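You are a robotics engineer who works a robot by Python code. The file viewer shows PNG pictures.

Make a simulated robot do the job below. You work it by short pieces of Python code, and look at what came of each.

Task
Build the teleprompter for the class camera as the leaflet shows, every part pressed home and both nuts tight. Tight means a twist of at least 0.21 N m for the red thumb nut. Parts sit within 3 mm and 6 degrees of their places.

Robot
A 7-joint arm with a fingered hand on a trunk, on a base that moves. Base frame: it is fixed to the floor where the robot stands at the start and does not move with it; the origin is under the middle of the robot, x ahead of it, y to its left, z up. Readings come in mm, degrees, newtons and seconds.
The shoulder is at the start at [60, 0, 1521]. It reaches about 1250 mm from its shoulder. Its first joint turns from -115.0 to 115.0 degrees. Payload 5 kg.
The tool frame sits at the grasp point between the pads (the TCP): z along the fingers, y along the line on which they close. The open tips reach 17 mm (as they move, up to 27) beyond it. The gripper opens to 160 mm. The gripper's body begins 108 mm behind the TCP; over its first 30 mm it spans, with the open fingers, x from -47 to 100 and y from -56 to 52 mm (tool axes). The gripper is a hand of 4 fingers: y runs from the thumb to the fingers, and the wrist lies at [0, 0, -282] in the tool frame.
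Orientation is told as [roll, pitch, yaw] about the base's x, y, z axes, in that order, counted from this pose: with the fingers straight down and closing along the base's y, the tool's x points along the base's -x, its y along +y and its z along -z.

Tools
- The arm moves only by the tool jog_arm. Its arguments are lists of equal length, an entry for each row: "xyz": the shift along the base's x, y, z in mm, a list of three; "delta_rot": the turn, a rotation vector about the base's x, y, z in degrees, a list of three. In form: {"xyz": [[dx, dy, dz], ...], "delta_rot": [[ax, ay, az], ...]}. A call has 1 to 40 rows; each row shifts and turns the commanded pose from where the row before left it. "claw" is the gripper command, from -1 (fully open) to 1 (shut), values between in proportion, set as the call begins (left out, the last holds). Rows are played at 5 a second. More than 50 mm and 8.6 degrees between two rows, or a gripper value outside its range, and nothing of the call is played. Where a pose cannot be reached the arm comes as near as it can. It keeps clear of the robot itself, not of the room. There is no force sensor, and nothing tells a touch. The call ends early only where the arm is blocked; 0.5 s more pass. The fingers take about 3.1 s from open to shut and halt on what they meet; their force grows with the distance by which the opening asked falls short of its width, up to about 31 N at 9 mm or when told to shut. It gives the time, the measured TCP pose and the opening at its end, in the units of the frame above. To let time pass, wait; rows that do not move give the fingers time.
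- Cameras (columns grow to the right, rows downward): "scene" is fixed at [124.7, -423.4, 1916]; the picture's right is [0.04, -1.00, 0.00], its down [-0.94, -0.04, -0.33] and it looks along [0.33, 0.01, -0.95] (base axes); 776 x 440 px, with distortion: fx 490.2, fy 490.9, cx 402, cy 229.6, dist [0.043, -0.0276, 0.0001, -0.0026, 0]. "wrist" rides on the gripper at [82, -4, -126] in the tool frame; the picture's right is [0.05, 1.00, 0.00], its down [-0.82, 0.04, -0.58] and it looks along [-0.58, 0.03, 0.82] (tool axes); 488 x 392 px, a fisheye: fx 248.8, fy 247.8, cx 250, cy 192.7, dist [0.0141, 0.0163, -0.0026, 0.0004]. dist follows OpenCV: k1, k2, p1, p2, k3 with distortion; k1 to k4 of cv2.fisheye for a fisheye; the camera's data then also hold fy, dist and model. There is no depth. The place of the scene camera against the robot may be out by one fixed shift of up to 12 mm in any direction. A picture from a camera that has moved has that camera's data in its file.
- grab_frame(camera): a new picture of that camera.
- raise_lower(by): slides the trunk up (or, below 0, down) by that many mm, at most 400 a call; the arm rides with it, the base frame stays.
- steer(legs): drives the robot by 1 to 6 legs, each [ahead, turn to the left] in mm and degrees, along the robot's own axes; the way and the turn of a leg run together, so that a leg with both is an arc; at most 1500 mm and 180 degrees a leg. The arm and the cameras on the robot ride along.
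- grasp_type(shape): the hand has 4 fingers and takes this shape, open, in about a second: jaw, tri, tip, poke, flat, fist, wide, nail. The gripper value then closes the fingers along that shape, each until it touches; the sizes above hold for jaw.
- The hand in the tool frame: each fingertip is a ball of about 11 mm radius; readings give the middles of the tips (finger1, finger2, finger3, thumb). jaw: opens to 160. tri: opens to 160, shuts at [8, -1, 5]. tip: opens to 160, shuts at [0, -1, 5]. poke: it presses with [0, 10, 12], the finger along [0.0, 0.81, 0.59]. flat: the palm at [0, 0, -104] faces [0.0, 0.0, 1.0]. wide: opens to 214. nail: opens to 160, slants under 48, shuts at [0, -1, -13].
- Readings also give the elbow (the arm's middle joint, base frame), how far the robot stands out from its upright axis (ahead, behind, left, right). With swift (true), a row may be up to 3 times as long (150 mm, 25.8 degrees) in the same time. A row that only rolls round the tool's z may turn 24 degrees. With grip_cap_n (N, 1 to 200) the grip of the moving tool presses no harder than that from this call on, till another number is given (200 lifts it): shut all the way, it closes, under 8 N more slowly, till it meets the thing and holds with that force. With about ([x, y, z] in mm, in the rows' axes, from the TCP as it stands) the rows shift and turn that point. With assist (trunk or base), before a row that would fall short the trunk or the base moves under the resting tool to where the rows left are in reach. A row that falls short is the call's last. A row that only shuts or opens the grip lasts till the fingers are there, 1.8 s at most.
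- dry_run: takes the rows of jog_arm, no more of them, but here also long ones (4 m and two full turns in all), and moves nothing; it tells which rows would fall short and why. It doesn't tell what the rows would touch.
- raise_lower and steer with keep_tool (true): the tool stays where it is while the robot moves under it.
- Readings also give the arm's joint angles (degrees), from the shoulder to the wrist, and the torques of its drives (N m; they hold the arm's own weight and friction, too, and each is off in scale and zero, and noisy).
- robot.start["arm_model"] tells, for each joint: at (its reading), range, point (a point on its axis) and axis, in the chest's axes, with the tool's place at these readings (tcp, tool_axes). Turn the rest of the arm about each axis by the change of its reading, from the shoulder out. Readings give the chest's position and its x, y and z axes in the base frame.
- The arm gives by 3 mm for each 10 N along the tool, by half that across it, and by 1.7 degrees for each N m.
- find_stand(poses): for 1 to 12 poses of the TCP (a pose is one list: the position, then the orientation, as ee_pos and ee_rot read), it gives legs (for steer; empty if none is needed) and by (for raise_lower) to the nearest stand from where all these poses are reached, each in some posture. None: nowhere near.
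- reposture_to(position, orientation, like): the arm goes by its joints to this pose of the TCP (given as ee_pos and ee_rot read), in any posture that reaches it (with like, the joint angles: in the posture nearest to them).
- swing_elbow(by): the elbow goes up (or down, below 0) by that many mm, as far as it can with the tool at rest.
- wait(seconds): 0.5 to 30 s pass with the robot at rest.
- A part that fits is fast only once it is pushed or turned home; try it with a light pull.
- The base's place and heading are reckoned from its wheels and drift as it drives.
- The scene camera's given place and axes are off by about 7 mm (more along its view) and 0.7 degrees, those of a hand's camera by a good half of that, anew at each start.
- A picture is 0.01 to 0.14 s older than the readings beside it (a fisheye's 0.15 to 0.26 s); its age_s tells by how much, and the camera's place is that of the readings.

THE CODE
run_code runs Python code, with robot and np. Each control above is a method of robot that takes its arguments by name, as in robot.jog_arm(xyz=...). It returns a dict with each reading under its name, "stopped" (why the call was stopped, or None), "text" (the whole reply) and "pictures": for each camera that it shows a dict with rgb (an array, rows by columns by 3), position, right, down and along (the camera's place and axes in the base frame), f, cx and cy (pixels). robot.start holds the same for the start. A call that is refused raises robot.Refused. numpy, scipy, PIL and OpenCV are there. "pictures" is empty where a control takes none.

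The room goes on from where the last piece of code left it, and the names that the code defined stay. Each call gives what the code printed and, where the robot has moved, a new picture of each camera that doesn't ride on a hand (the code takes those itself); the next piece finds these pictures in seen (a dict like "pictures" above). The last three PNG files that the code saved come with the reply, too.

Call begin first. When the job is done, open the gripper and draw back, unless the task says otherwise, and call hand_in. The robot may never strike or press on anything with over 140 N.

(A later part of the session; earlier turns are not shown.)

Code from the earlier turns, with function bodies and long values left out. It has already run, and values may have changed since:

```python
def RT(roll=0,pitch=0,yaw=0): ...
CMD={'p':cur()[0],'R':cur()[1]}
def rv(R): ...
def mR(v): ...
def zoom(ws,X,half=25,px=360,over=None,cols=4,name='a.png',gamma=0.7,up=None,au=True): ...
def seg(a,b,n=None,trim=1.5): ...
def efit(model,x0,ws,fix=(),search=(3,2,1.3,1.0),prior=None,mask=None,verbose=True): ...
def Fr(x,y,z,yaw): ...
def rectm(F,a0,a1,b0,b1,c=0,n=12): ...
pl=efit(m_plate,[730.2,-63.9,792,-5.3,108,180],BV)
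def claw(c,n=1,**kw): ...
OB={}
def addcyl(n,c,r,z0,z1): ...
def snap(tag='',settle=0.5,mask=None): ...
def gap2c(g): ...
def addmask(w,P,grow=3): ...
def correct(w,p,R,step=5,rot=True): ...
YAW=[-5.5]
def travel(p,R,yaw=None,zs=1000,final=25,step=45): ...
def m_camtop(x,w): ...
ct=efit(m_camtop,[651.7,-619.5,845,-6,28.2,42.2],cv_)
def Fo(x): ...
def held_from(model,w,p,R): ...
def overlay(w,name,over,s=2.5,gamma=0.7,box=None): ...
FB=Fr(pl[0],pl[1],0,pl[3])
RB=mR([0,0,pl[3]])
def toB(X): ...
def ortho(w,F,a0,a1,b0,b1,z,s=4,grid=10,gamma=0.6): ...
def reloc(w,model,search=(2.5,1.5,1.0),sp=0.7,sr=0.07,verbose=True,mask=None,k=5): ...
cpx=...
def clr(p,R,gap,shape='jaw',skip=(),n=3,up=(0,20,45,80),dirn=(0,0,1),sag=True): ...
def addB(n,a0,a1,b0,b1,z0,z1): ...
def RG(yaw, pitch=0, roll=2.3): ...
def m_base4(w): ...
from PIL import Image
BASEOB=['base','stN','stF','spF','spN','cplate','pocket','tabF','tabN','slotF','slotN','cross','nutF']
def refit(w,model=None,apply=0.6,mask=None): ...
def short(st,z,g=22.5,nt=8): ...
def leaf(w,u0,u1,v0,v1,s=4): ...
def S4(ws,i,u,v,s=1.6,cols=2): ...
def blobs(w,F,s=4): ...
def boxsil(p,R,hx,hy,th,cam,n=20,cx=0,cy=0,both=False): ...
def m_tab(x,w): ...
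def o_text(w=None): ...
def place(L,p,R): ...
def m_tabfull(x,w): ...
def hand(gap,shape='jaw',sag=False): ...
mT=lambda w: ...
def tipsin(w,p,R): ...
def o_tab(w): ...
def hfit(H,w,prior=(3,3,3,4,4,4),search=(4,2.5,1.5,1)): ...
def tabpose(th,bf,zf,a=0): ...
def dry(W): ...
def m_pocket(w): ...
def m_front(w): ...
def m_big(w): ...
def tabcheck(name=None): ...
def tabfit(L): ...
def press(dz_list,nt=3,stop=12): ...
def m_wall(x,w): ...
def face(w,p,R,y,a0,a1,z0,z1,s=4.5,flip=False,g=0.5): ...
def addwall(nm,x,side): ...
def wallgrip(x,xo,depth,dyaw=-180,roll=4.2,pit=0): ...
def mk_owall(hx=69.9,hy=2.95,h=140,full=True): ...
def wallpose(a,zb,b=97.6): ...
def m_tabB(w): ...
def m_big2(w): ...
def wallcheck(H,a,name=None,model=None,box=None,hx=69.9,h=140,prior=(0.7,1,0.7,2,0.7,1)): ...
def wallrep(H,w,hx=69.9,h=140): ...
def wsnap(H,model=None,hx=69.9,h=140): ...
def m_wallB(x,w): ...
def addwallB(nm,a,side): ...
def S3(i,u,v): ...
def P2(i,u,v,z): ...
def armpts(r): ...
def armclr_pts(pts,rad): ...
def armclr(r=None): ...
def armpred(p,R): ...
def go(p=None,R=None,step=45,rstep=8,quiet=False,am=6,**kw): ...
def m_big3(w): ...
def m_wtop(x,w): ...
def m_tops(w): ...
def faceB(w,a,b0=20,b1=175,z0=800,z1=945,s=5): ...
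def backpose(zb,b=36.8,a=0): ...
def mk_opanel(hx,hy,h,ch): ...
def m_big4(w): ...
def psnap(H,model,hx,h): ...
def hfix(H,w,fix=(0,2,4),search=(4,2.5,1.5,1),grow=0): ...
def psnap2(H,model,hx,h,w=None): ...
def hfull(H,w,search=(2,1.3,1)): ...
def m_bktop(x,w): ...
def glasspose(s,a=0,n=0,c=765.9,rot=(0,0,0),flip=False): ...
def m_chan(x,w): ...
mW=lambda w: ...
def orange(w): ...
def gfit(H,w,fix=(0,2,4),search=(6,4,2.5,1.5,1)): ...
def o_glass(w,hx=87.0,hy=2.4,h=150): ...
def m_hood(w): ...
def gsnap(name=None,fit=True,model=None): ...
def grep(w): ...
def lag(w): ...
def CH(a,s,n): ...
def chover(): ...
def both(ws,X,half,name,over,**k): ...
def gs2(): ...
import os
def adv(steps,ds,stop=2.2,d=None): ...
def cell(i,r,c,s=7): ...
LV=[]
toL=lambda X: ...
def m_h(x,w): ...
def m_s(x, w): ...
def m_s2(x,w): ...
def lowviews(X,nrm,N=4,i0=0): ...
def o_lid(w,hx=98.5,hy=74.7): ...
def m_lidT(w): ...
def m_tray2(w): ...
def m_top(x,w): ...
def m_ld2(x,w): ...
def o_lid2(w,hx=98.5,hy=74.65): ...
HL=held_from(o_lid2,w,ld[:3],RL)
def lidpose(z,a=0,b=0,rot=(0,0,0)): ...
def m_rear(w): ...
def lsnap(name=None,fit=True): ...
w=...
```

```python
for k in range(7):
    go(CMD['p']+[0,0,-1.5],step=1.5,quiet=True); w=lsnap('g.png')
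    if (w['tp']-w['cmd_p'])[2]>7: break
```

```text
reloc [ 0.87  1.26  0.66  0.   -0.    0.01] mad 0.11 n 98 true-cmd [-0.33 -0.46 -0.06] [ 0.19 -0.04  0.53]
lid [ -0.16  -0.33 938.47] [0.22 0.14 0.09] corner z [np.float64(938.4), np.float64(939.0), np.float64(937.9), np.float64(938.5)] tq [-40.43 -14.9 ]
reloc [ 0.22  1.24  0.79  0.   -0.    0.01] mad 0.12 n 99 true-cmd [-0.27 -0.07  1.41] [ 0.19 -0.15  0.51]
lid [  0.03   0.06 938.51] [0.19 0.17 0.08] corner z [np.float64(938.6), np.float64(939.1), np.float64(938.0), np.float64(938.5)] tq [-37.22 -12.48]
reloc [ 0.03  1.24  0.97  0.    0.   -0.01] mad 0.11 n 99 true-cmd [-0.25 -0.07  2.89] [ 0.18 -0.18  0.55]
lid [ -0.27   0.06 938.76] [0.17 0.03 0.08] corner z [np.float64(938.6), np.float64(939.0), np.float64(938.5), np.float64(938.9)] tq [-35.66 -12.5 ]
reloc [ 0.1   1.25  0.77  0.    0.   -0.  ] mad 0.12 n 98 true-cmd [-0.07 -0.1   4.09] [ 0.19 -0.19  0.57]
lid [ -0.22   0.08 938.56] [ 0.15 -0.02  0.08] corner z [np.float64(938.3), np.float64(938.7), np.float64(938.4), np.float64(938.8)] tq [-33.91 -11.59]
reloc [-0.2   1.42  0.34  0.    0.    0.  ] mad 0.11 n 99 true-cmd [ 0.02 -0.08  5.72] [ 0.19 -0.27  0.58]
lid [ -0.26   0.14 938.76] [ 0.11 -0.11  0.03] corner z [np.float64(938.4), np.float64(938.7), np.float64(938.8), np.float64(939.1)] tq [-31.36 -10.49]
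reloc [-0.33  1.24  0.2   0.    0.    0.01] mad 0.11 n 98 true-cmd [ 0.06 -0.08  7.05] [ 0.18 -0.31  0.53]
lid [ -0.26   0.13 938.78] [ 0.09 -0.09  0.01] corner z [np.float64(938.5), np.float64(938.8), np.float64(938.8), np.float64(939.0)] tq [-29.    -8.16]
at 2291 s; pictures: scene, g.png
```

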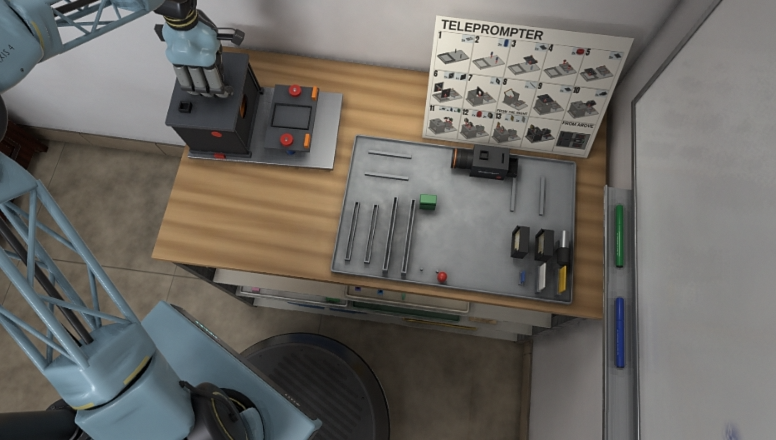

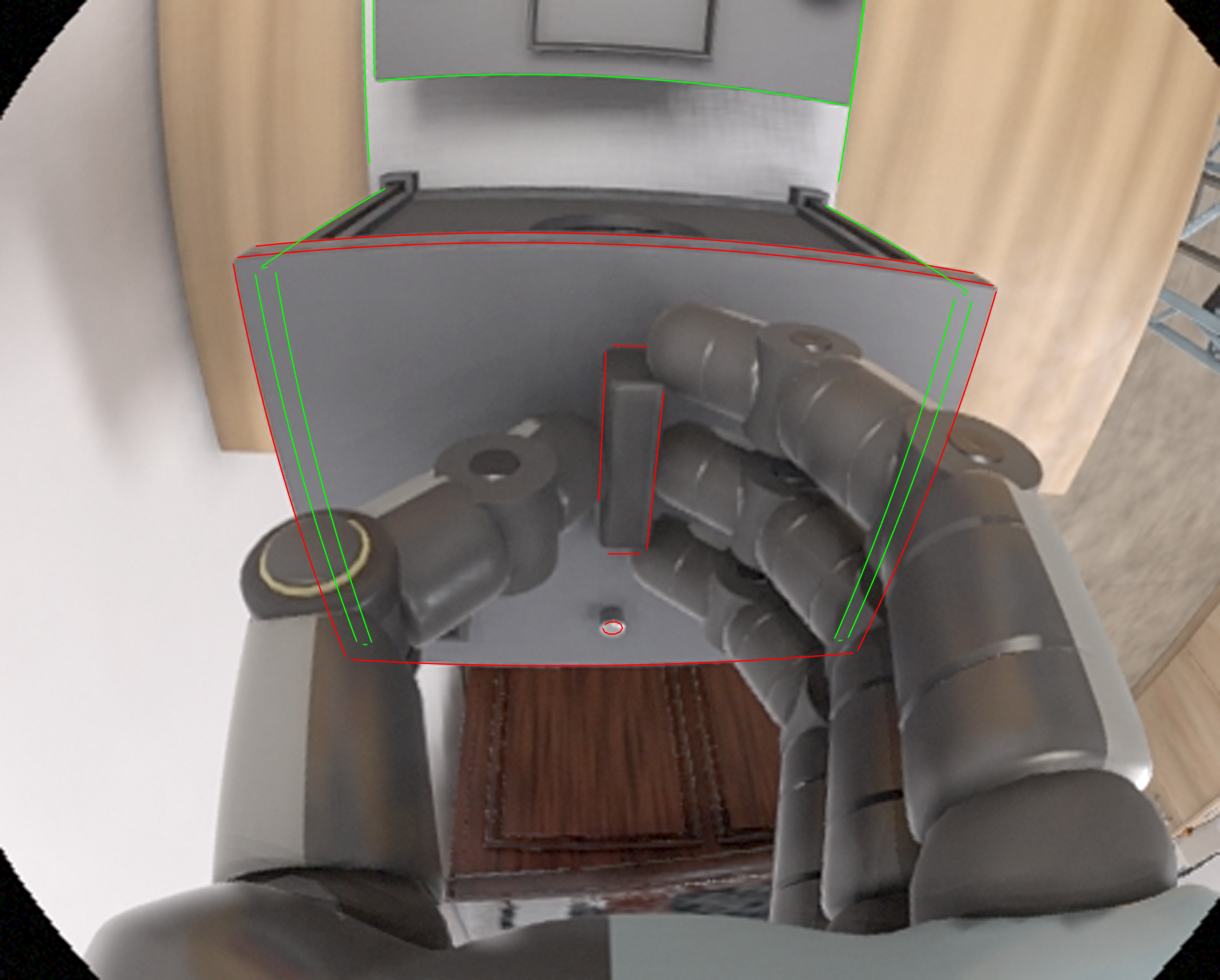

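```python
go(CMD['p']+[0,0,7],step=2,quiet=True); w=lsnap()
for k in range(3):
    go(CMD['p']+[0,0,1.4],step=1.5,quiet=True); w=lsnap()
```

```text
reloc [ 0.08  0.76 -0.45  0.   -0.    0.01] mad 0.12 n 99 true-cmd [ 0.14 -0.06  0.49] [ 0.17 -0.04  0.54]
lid [ -0.02   0.08 938.88] [0.2  0.11 0.07] corner z [np.float64(938.8), np.float64(939.3), np.float64(938.4), np.float64(939.0)] tq [-39.7  -12.96]
reloc [ 0.02  0.77 -0.32  0.    0.    0.  ] mad 0.11 n 100 true-cmd [ 0.06 -0.06 -0.69] [ 0.16 -0.03  0.54]
lid [ -0.07   0.08 939.05] [0.24 0.1  0.06] corner z [np.float64(938.9), np.float64(939.5), np.float64(938.6), np.float64(939.2)] tq [-41.05 -13.6 ]
reloc [ 0.06  0.88 -0.42  0.    0.    0.01] mad 0.11 n 101 true-cmd [ 0.03  0.04 -2.09] [ 0.11 -0.02  0.54]
lid [ -0.1    0.15 938.88] [0.15 0.07 0.09] corner z [np.float64(938.8), np.float64(939.2), np.float64(938.6), np.float64(938.9)] tq [-43.06 -13.84]
reloc [ 0.29  0.3  -0.7   0.   -0.    0.01] mad 0.11 n 99 true-cmd [ 0.08  0.05 -3.32] [0.11 0.04 0.54]
lid [ -0.03   0.15 938.89] [0.18 0.05 0.09] corner z [np.float64(938.7), np.float64(939.2), np.float64(938.6), np.float64(939.0)] tq [-43.42 -16.5 ]
at 2295 s; pictures: scene
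```

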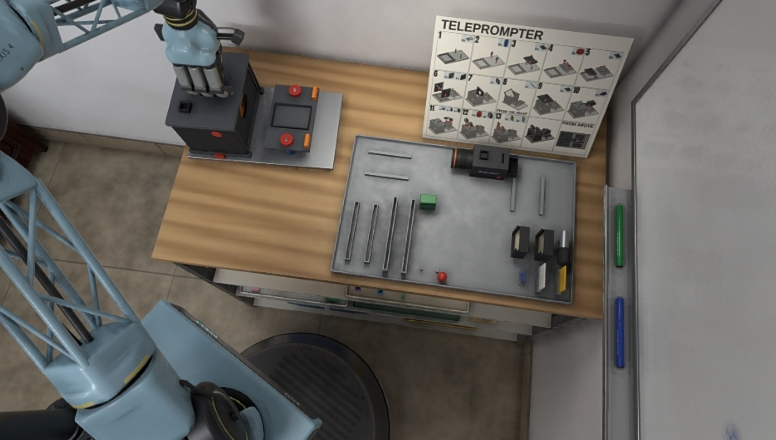

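```python
go(CMD['p']+[0,0,-7],step=2,quiet=True); w=lsnap(); go(CMD['p']+[0,0,4.5],step=2,quiet=True)
claw(gap2c(32),2); go(CMD['p']+[0,0,30],step=6,quiet=True); print(armclr())
LP=np.array(FB(-0.1,97.55,938.8)); 
def m_lidB(w): 
    p=FB(-0.1,97.55,938.8); return place(o_lid({'position':RB.T@(w['position']-p)}),p,RB)
w=snap(); reloc(w,lambda w:m_lidB(w)+m_base4(w)[:7]); overlay(w,'g.png',[l[0] for l in m_lidB(w)+m_base4(w)[:7]],gamma=0.6)
for k in('lid','handle','sockA','sockB','lidpeg'): OB.pop(k)
addB('lidB',-98.6,98.6,22.8,172.3,928,938.8); addB('handleB',-6,6,48.2,97.3,938,959.8)
addB('sockF',46,69.3,121.4,144.6,938,949); addB('sockN',-69.3,-46,121.4,144.6,938,949); addcyl('pegB',FB(0,142.3),4,938,947.5)
print(BASEOB)
```

```text
reloc [ 0.2   0.2  -0.66  0.   -0.    0.01] mad 0.12 n 99 true-cmd [ 0.1  -0.05  3.23] [ 0.17 -0.14  0.55]
lid [ -0.03   0.09 938.96] [0.18 0.09 0.07] corner z [np.float64(938.9), np.float64(939.4), np.float64(938.6), np.float64(939.0)] tq [-34.87 -11.48]
(51.0, 'shelf')
reloc [ 0.08  0.13  0.4   0.    0.   -0.  ] mad 0.12 n 113 true-cmd [-0.41  0.12 -1.29] [0.05 0.01 0.52]
['base', 'stN', 'stF', 'spF', 'spN', 'cplate', 'pocket', 'tabF', 'tabN', 'slotF', 'slotN', 'cross', 'nutF', 'nutN', 'tabletB', 'redB', 'redBrail', 'redBslant', 'blueB', 'blueBrail', 'blueBslant', 'backB']
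at 2302 s; pictures: scene, g.png
```

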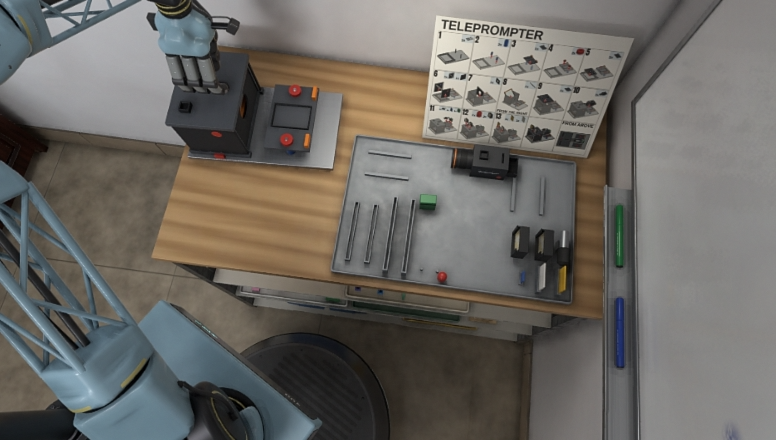

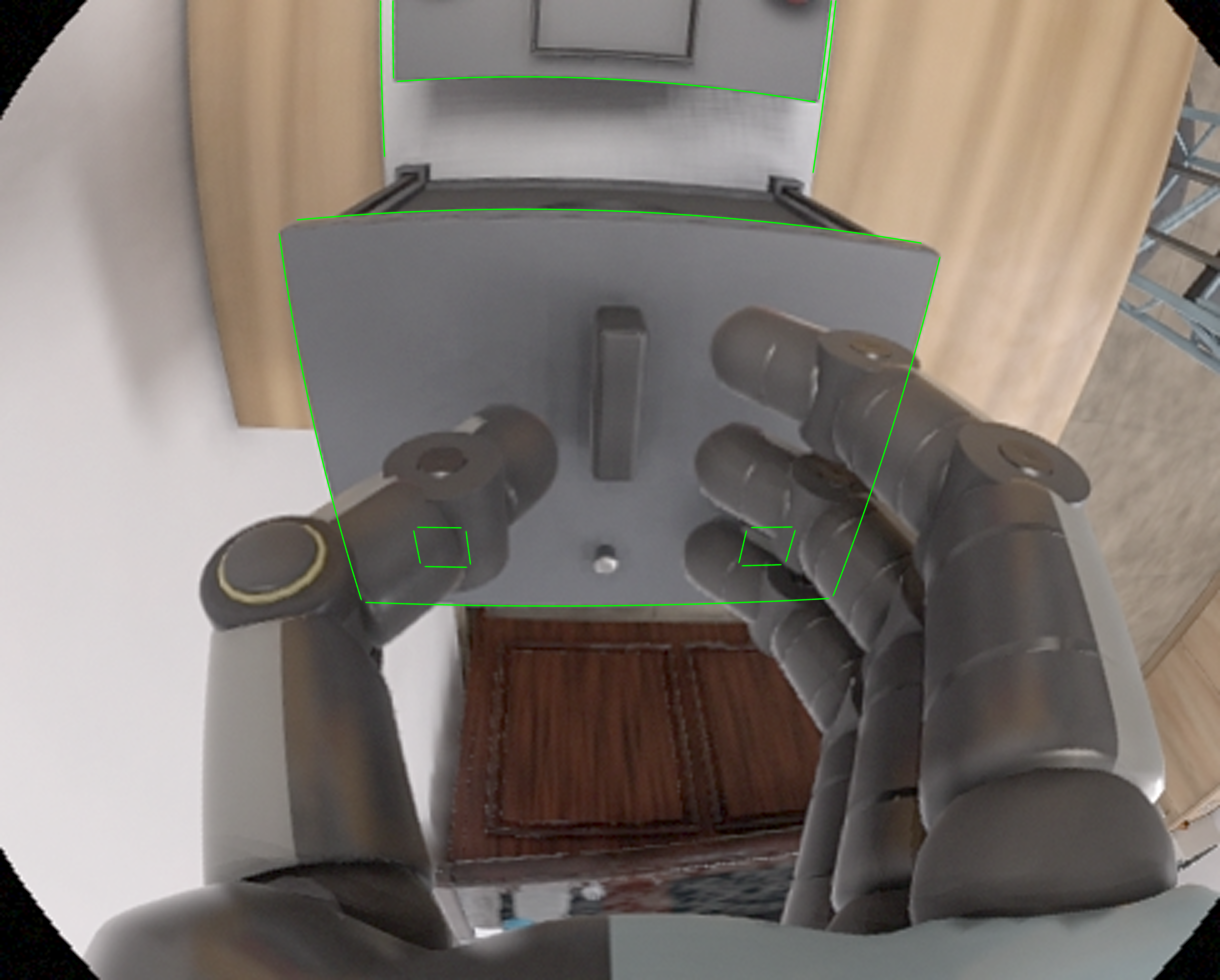

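```python
BASEOB+=['lidB','handleB','sockF','sockN','pegB']
go(CMD['p']+[0,0,10],quiet=True); go(FB(0,-72,1000),RT(0,0,pl[3]-270),step=25,quiet=True); claw(gap2c(110),2)
PV=[]
for yaw,z in((-270,900),(-180,915),(-90,900),(0,915)):
    R=RT(0,0,pl[3]+yaw); p=FB(0,-80,z); c=clr(p,R,110); print(c); assert c[0][0]>8
    travel(p,R,yaw=pl[3]+yaw,zs=985,final=20); w=snap(); reloc(w,lambda w:m_base4(w)[:7]); PV.append(w)
Image.fromarray(np.hstack([ortho(v,FB,-42,42,-127,-17,846.5,s=4) for v in PV])).save('a.png')
```

```text
[(25.3, 'stN'), (26.2, 'stF'), (26.5, 'tabN')]
t 2308.1 pos [747.3, -142.4, 896.9] rot [0.1, 0.2, 86.9] gap 110.0 stop None q [-59.6, 48.7, -39.2, 95.1, 37.8, 50.5, 153.1] elb [410.1, 22.7, 1449.0]
reloc [-0.21  0.33  1.06  0.    0.   -0.  ] mad 0.23 n 79 true-cmd [-0.4  -0.09 -2.38] [-0.14  0.14  0.27]
[(17.2, 'lidB'), (29.1, 'backB'), (39.4, 'handleB')]
t 2313.6 pos [747.9, -143.0, 912.5] rot [0.2, 0.2, 177.0] gap 110.0 stop None q [-47.1, 42.3, -20.1, 95.0, 18.5, 45.9, 76.9] elb [398.2, -53.4, 1485.6]
reloc [-0.03  0.89 -0.48  0.01  0.    0.  ] mad 0.21 n 129 true-cmd [-0.6  -0.16 -2.07] [-0.23 -0.21  0.42]
[(25.3, 'stF'), (26.2, 'stN'), (26.5, 'tabF')]
t 2319.4 pos [746.9, -142.8, 898.1] rot [0.2, 0.1, -93.0] gap 110.0 stop None q [-33.4, 41.6, -0.8, 95.2, 0.9, 43.0, 0.2] elb [400.9, -127.0, 1487.1]
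reloc [-0.82 -0.09 -0.97  0.01  0.    0.  ] mad 0.22 n 99 true-cmd [-1.64 -2.69 -1.67] [ 0.04 -0.21  0.41]
[(16.8, 'lidB'), (28.3, 'backB'), (42.2, 'handleB')]
t 2325.0 pos [747.2, -142.1, 912.8] rot [-0.2, 0.2, -3.1] gap 110.0 stop None q [-19.6, 42.1, 19.0, 94.8, -17.8, 46.2, -75.4] elb [391.0, -199.2, 1484.8]
reloc [ 0.54  0.74 -0.32  0.01 -0.   -0.  ] mad 0.20 n 126 true-cmd [ 0.13 -0.74 -2.59] [-0.17  0.21  0.3 ]
at 2326 s; pictures: scene, a.png
```

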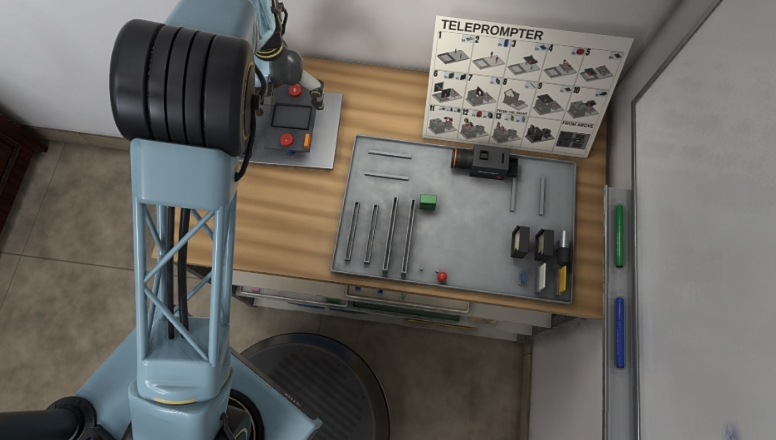

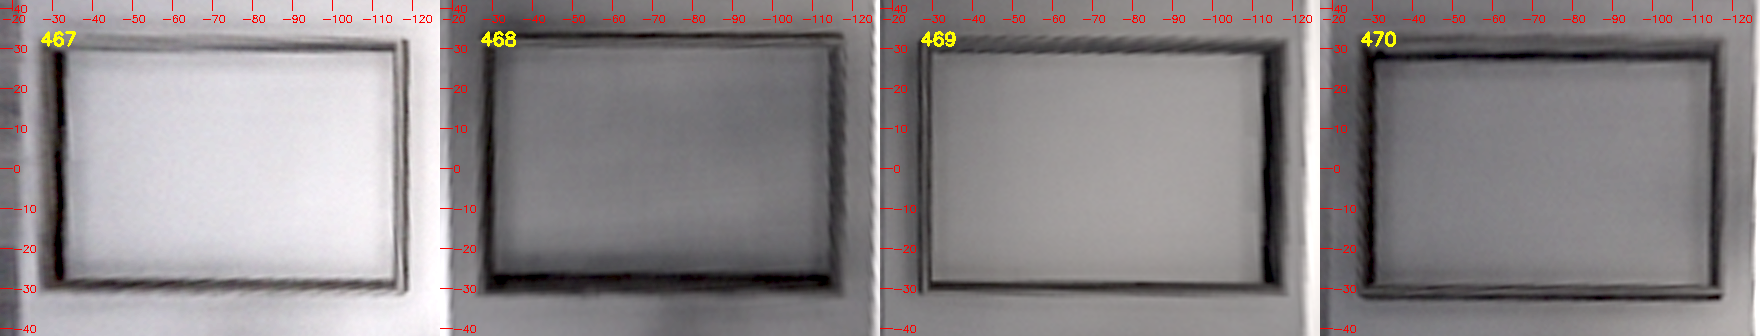

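```python
def m_pk(x,w):
    R=mR([0,0,pl[3]+x[2]]); p=FB(x[0],x[1],x[7]); h=x[7]-841
    L=boxsil(p,R,x[3],x[4],h,w['position'],n=20)
    c=R.T@(w['position']-p); F=lambda a,b,z:p+R@np.array([a,b,z]); hx,hy=x[5],x[6]
    for (a0,b0,a1,b1,vis) in [(-hx,-hy,hx,-hy,c[1]>-hy),(hx,-hy,hx,hy,c[0]<hx),(hx,hy,-hx,hy,c[1]<hy),(-hx,hy,-hx,-hy,c[0]>-hx)]:
        z=-h if vis else 0; L.append(seg(F(a0,b0,z),F(a1,b1,z),20))
    return L
pk=efit(m_pk,[0.7,-72.3,0,32,45.4,29.4,43,846.5],PV,search=(1.5,1.2,1))
print(toB([*cpx[:2],841]),cpx[5]-pl[3])
zoom(PV,FB(29,-29,843),half=14,px=400,name='a.png',over=[l[0] for l in m_pk(pk,PV[0])],up=[0,0,1])
zoom(PV,FB(-29,-115,843),half=14,px=400,name='b.png',up=[0,0,1])
```

```text
[  0.52 -72.37  -0.17  32.2   45.4   29.5   42.95 847.09] mad 0.25 n 601 sd [0.03 0.03 0.05 0.04 0.04 0.03 0.04 0.11]
[  0.53 -72.29 841.  ] -90.11667265898828
at 2326 s; pictures: a.png, b.png
```

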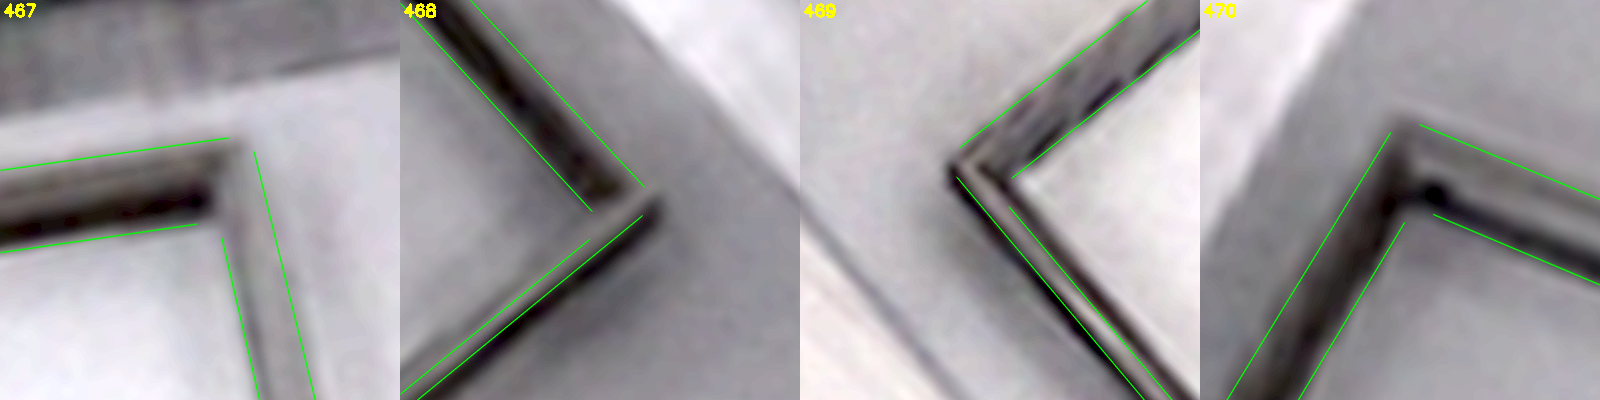

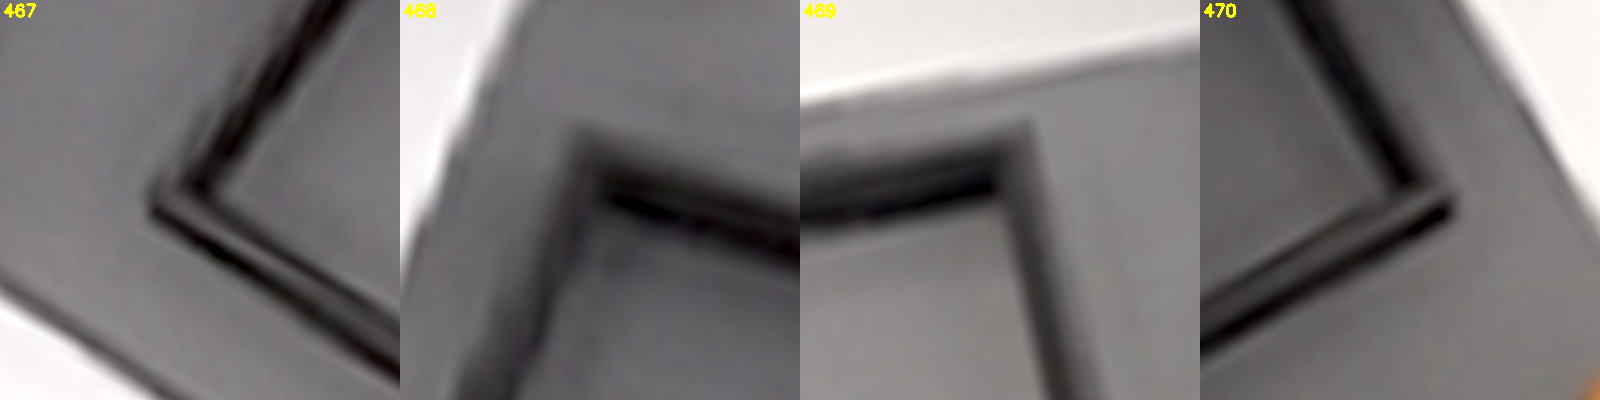

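```python
print(ct); CV=[]
FC=Fr(*ct[:4]); RC_=mR([0,0,ct[3]])
first=True
for yaw,p in((-6,FC(-30,0,75)),(-96,FC(-10,10,60)),(-276,FC(-10,-10,60))):
    R=RT(0,0,yaw); c=clr(p,R,110); print(c); assert c[0][0]>8
    travel(p,R,yaw=yaw,zs=990,final=20); w=snap(); reloc(w,lambda w:m_camtop(ct,w)); CV.append(w)
zoom(CV,FC(0,10,-20),half=90,px=600,name='a.png',up=[0,0,1])
```

```text
[ 651.92 -619.82  847.26   -5.8    28.85   42.38]
[(56.1, 'camera'), (64.3, 'lens'), (86.5, 'bay')]
t 2330.5 pos [621.6, -618.5, 919.7] rot [0.2, 0.1, -5.7] gap 110.1 stop None q [16.6, 46.9, 17.2, 83.5, -15.7, 52.1, -114.1] elb [289.5, -416.5, 1455.7]
reloc [-0.3   0.29  0.09  0.    0.    0.  ] mad 0.13 n 54 true-cmd [-0.12 -1.31 -2.05] [ 0.16 -0.01  0.35]
[(44.3, 'camera'), (47.9, 'leaflet'), (56.7, 'lens')]
t 2336.7 pos [641.9, -611.0, 906.6] rot [0.3, 0.3, -95.6] gap 110.1 stop None q [2.9, 47.6, -2.4, 81.8, 2.8, 50.6, -35.7] elb [349.9, -360.2, 1445.8]
reloc [-0.45 -0.25 -0.77  0.    0.    0.  ] mad 0.17 n 56 true-cmd [-1.89 -1.73 -1.68] [ 0.25 -0.26  0.39]
[(45.9, 'leaflet'), (46.2, 'camera'), (70.2, 'lens')]
t 2345.1 pos [639.1, -630.7, 905.6] rot [0.1, -0.1, 84.3] gap 110.1 stop None q [-17.9, 55.7, -40.1, 79.5, 38.4, 58.9, 121.0] elb [438.8, -267.4, 1397.3]
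reloc [ 0.06 -0.53  0.17 -0.   -0.    0.  ] mad 0.12 n 50 true-cmd [-1.98 -1.31 -1.18] [0.04 0.11 0.32]
at 2346 s; pictures: scene, a.png
```

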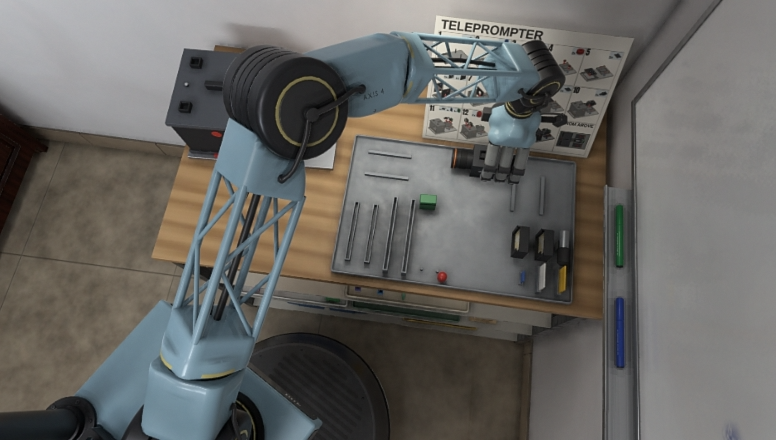

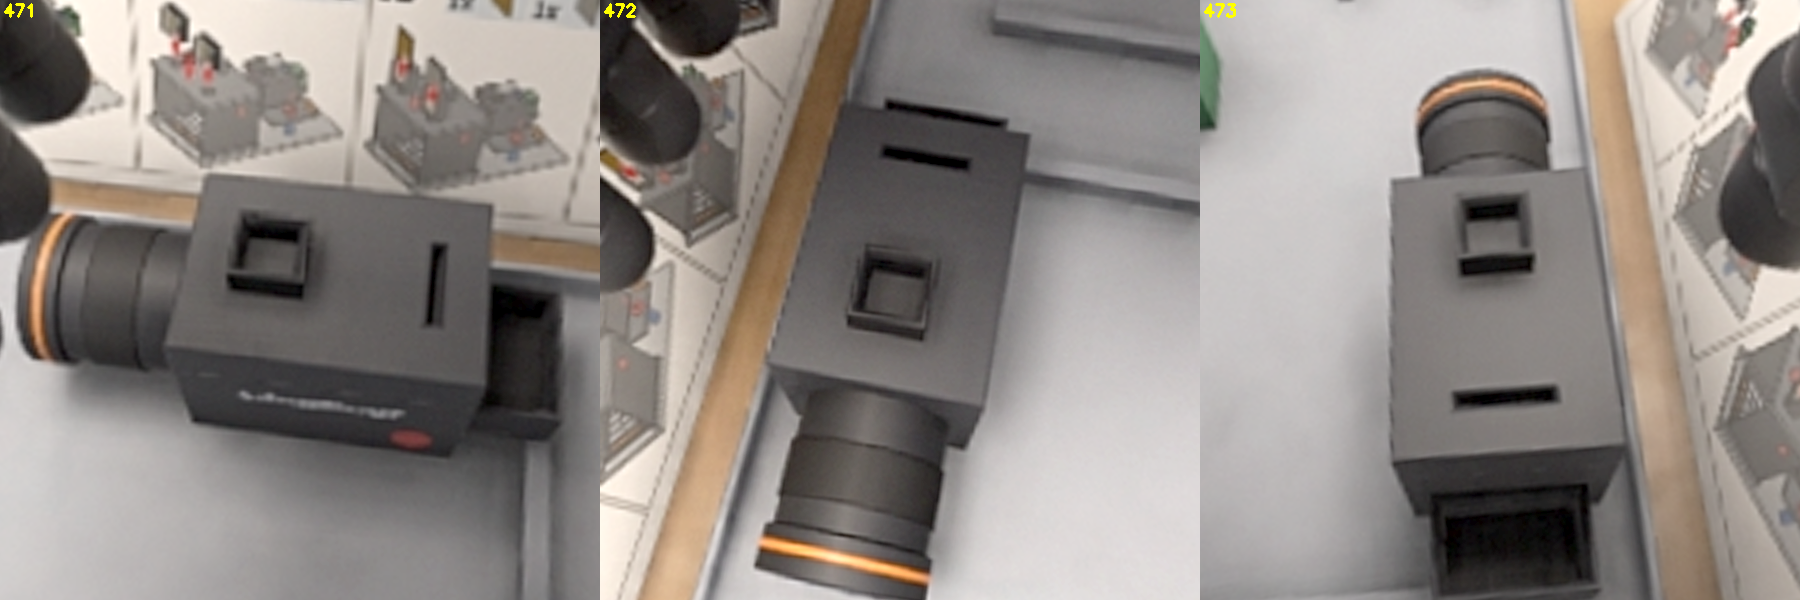

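```python
def m_cb(x,w): return boxsil(np.array(x[:3]),mR([0,0,x[3]]),x[4],x[5],x[6],w['position'],n=16,both=True)
cb=efit(m_cb,[*ct,62.3],CV+LV[:1]+LV[3:],search=(1.5,1.2,1))
FC=Fr(*cb[:4]); RC_=mR([0,0,cb[3]]); toC=lambda X:(np.array(X)-cb[:3])@RC_
Image.fromarray(np.vstack([np.hstack([ortho(v,FC,-35,35,-75,50,z,s=5) for v in CV]) for z in(0,9,-27)])).save('a.png')
```

```text
[ 651.93 -619.8   847.28   -5.96   28.94   42.36   60.97] mad 0.15 n 371 sd [0.05 0.04 0.08 0.07 0.04 0.04 0.16]
at 2346 s; pictures: a.png
```

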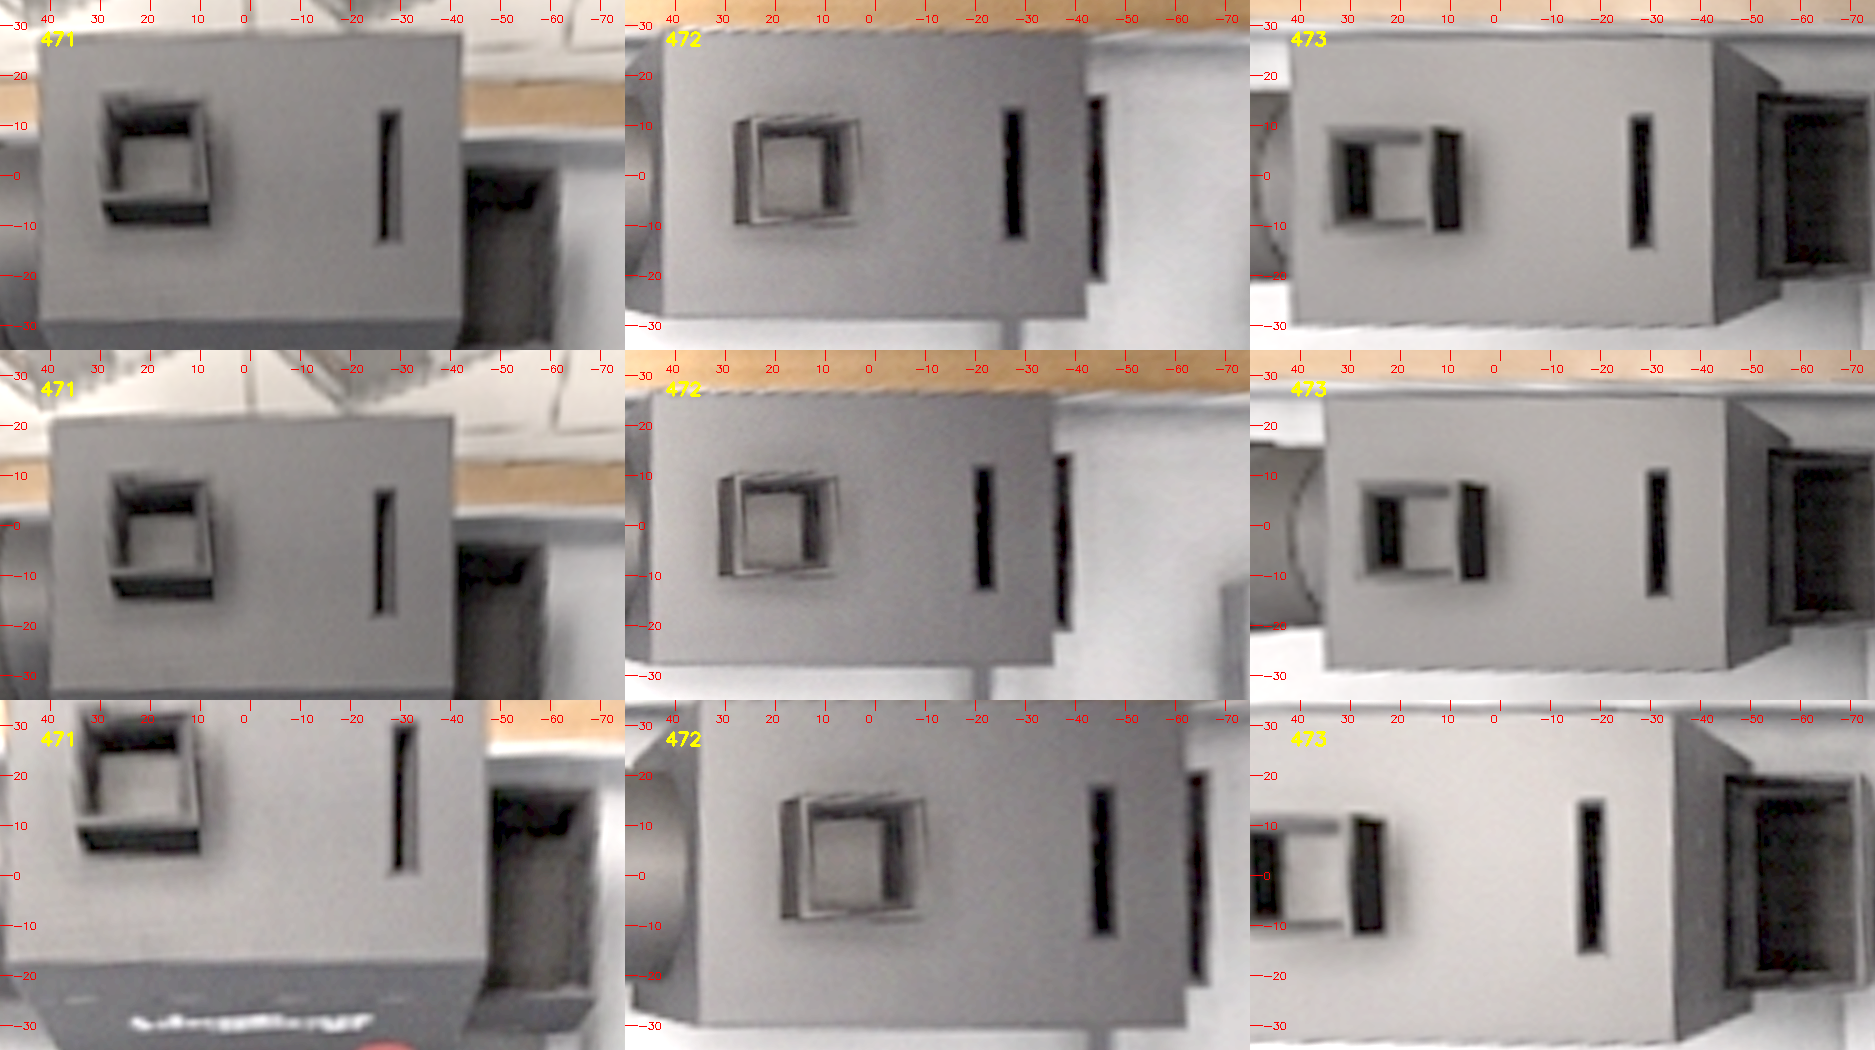

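```python
def o_cam(w):
    c=w['position']; I=np.eye(3); L=boxsil(np.zeros(3),I,28.94,42.36,61.5,c,n=24,both=True)
    L+=rectm(lambda a,b,z=0:np.array([a,-27.7+b,0.]),-13.2,13.2,-2.3,2.3,n=6)[0::2]
    for sx in(1,-1):
        if c[1]<-42.4: L.append(seg([sx*28.94,-42.36,-2],[sx*28.94,-42.36,-58],12))
    return L
def m_camT(w): return place(o_cam({'position':toC(w['position'])}),cb[:3],RC_)
Rg_=RG(cb[3]-270,0,1.8); pg_=FC(0,4,-14)
print(clr(pg_,Rg_,82,'jaw',sag=False),clr(pg_,Rg_,58,'jaw',skip=('camera',)))
claw(gap2c(82),2); go(FC(0,4,25),Rg_,step=12,quiet=True); w=snap(); reloc(w,m_camT); print(toC(w['tp']))
correct(w,pg_,Rg_,step=8); w=snap(); reloc(w,m_camT); print(toC(w['tp']),w['tips']); overlay(w,'g.png',[l[0] for l in m_camT(w)],gamma=0.6)
```

```text
[(11.7, 'camera'), (12.4, 'leaflet'), (16.2, 'lens')] [(5.1, 'lens'), (13.1, 'bay'), (20.0, 'rim0')]
reloc [ 0.19 -0.43  0.95  0.01 -0.    0.  ] mad 0.23 n 128 true-cmd [-0.72 -0.01 -1.32] [-0.09 -0.07  0.22]
[-0.71  3.92 23.68]
reloc [-0.06  0.22 -0.71  0.01 -0.    0.  ] mad 0.20 n 141 true-cmd [-1.5  -0.87 -2.15] [-0.18 -0.13  0.44]
[ -0.69   3.07 -14.83] [[ 29.8  50.6   7.6]
 [ -0.3  50.6   5.5]
 [-29.6  50.5   6.8]
 [  0.3 -54.1   3.7]]
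at 2351 s; pictures: scene, g.png
```

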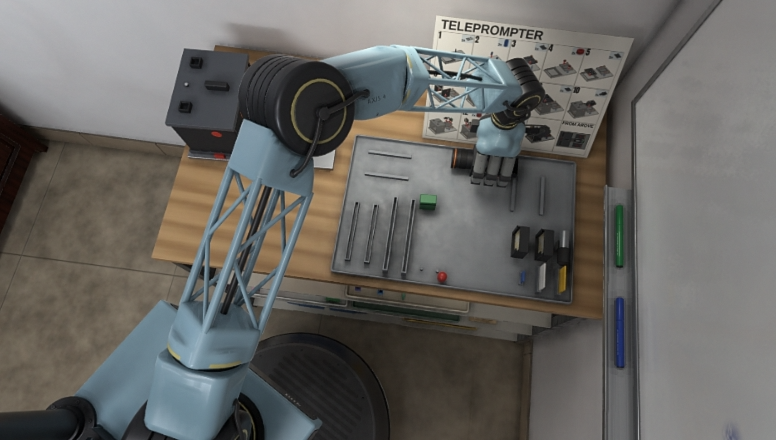

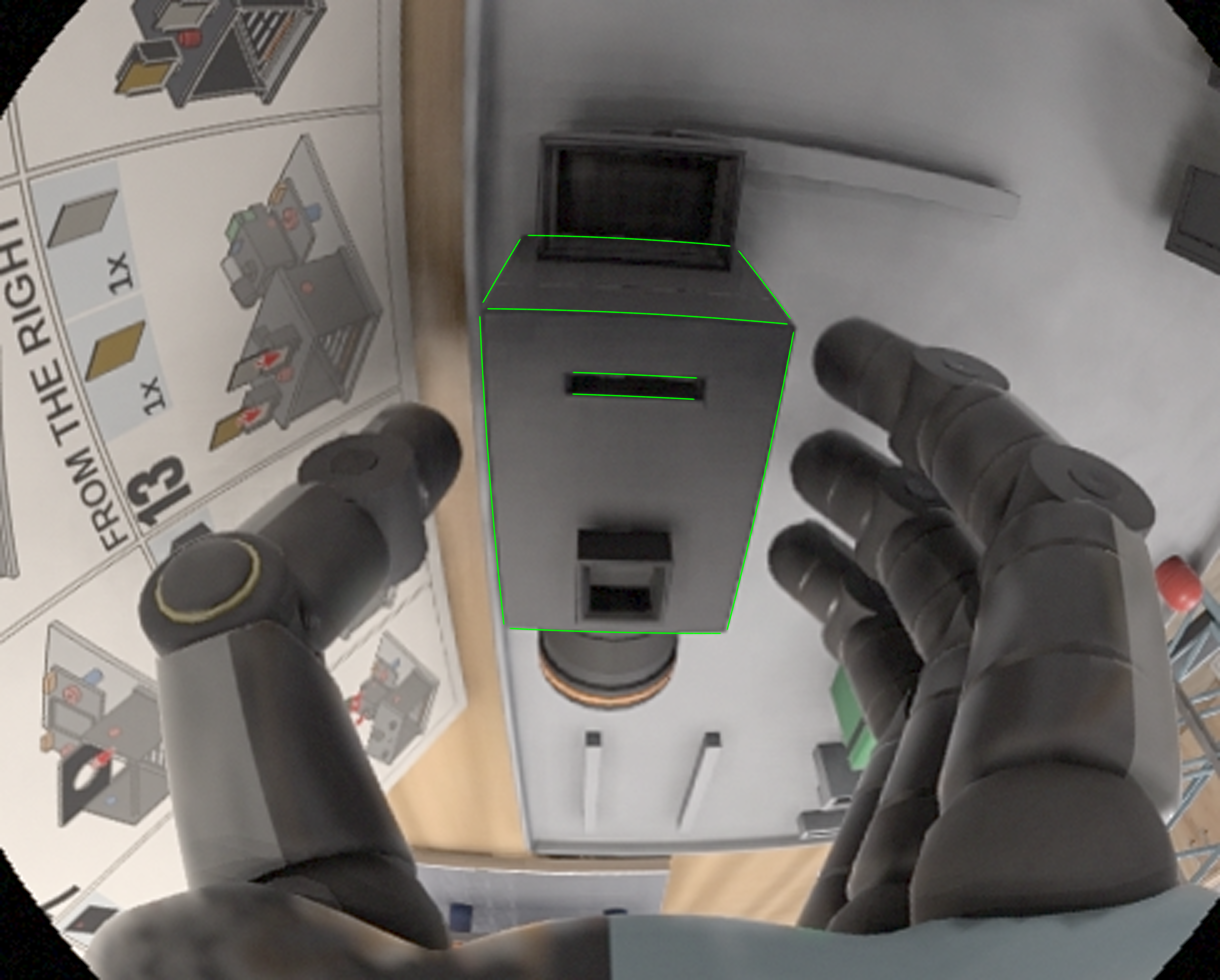

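```python
claw(1,1,grip_cap_n=8); claw(1,2); claw(1,3,grip_cap_n=200)
w=snap(); reloc(w,m_camT); print(w['gap'],w['tips'])
HC=held_from(o_cam,w,cb[:3],RC_); HC.R0=HC.R.copy()
go(CMD['p']+[0,0,10],step=3,quiet=True); w=snap(); hfit(HC,w,search=(4,2.5,1.5,1))
p,R=HC.world(w); print(p,rv(R@RC_.T),w['tq']); overlay(w,'g.png',HC.over(w),gamma=0.6)
```

```text
reloc [-0.11 -0.88 -0.4   0.    0.   -0.  ] mad 0.16 n 85 true-cmd [-3.16 -1.51 -1.57] [-0.2  -0.12  0.44]
52.2 [[ 30.1  35.6   6.2]
 [ -0.3  36.9   6.4]
 [-30.1  34.7   6.8]
 [ -0.2 -39.9   4.6]]
t 2357.6 gap 52.2 H.p [  2.75   0.   -15.32] H.rot [ 0.51  1.09 -0.07] tips in part [-36.36 -27.07 -20.57 -37.73   3.33 -20.19 -35.6   33.14 -20.17  39.08   3.4  -21.42]
[ 652.04 -618.18  860.1 ] [-1.19 -0.38  0.14] [ -0.79 -50.5  -10.61 -15.48   0.04   0.13   0.  ]
at 2358 s; pictures: scene, g.png
```

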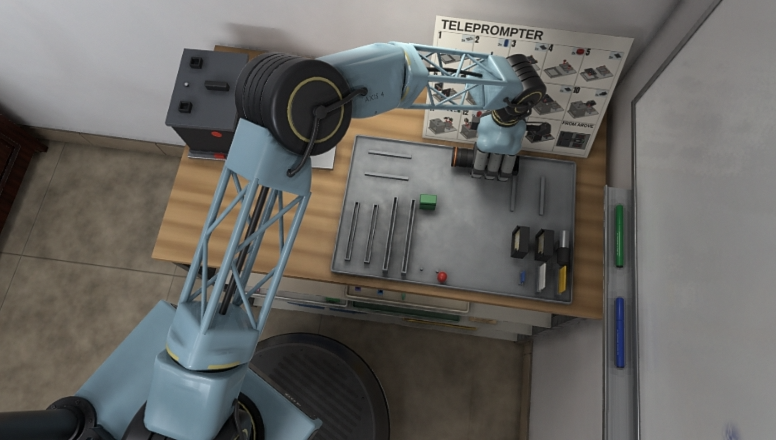

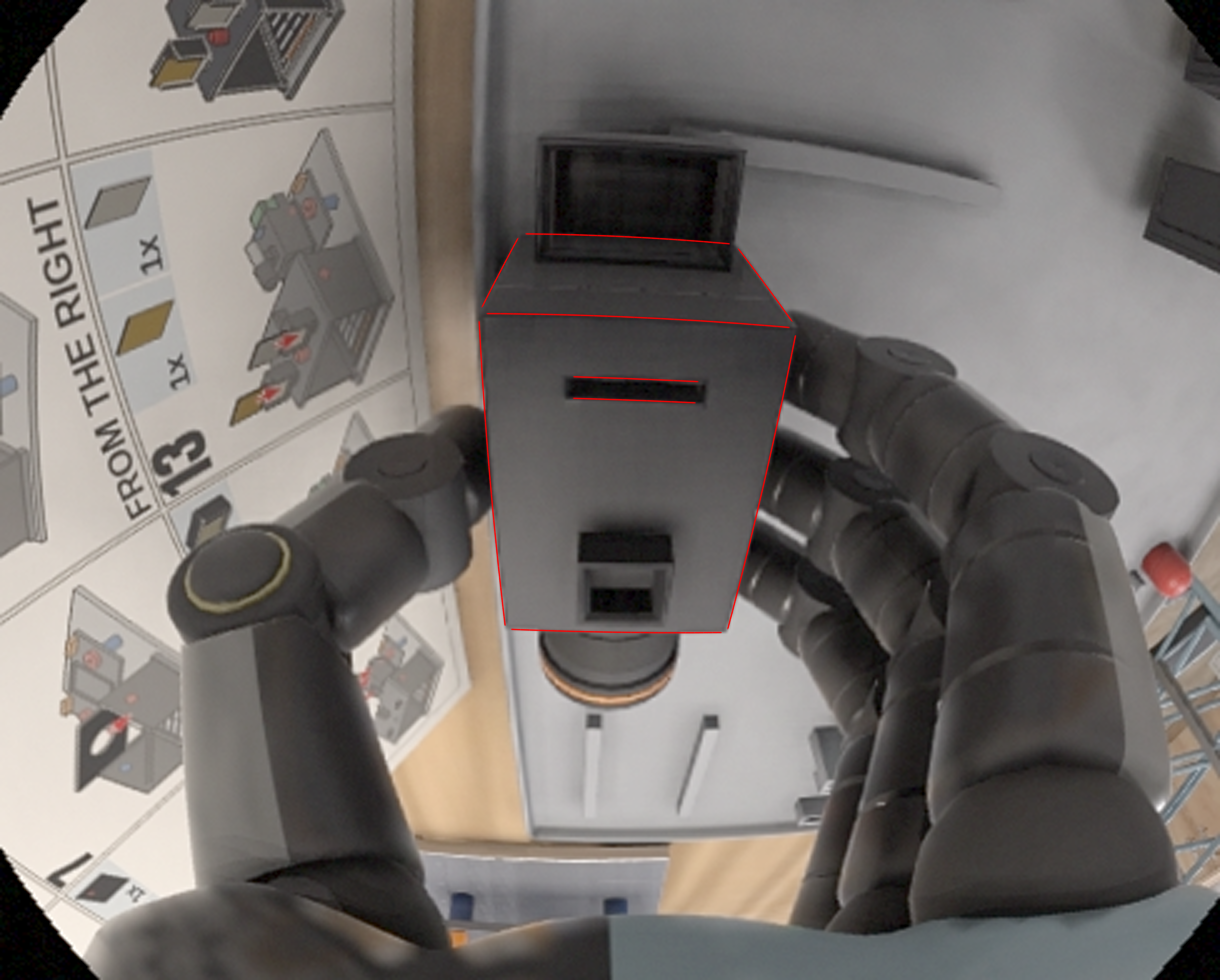

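```python
go(CMD['p']+[-10,0,40],step=10,quiet=True); go([620,-600,960],step=25,quiet=True)
Rp_=RG(pl[3]-270,0,1.8); go([640,-300,950],Rp_,step=30,quiet=True); YAW[0]=pl[3]-270
go(FB(0,-215,925),step=25,quiet=True)
w=snap(); hfit(HC,w,search=(3,2,1.5,1)); overlay(w,'g.png',HC.over(w),gamma=0.6)
```

```text
t 2364.7 gap 52.2 H.p [  2.54  -0.1  -15.51] H.rot [0.31 1.28 0.08] tips in part [-36.1  -27.12 -20.28 -36.25   2.68 -19.97 -35.73  32.9  -20.37  39.04   3.36 -21.47]
at 2365 s; pictures: scene, g.png
```

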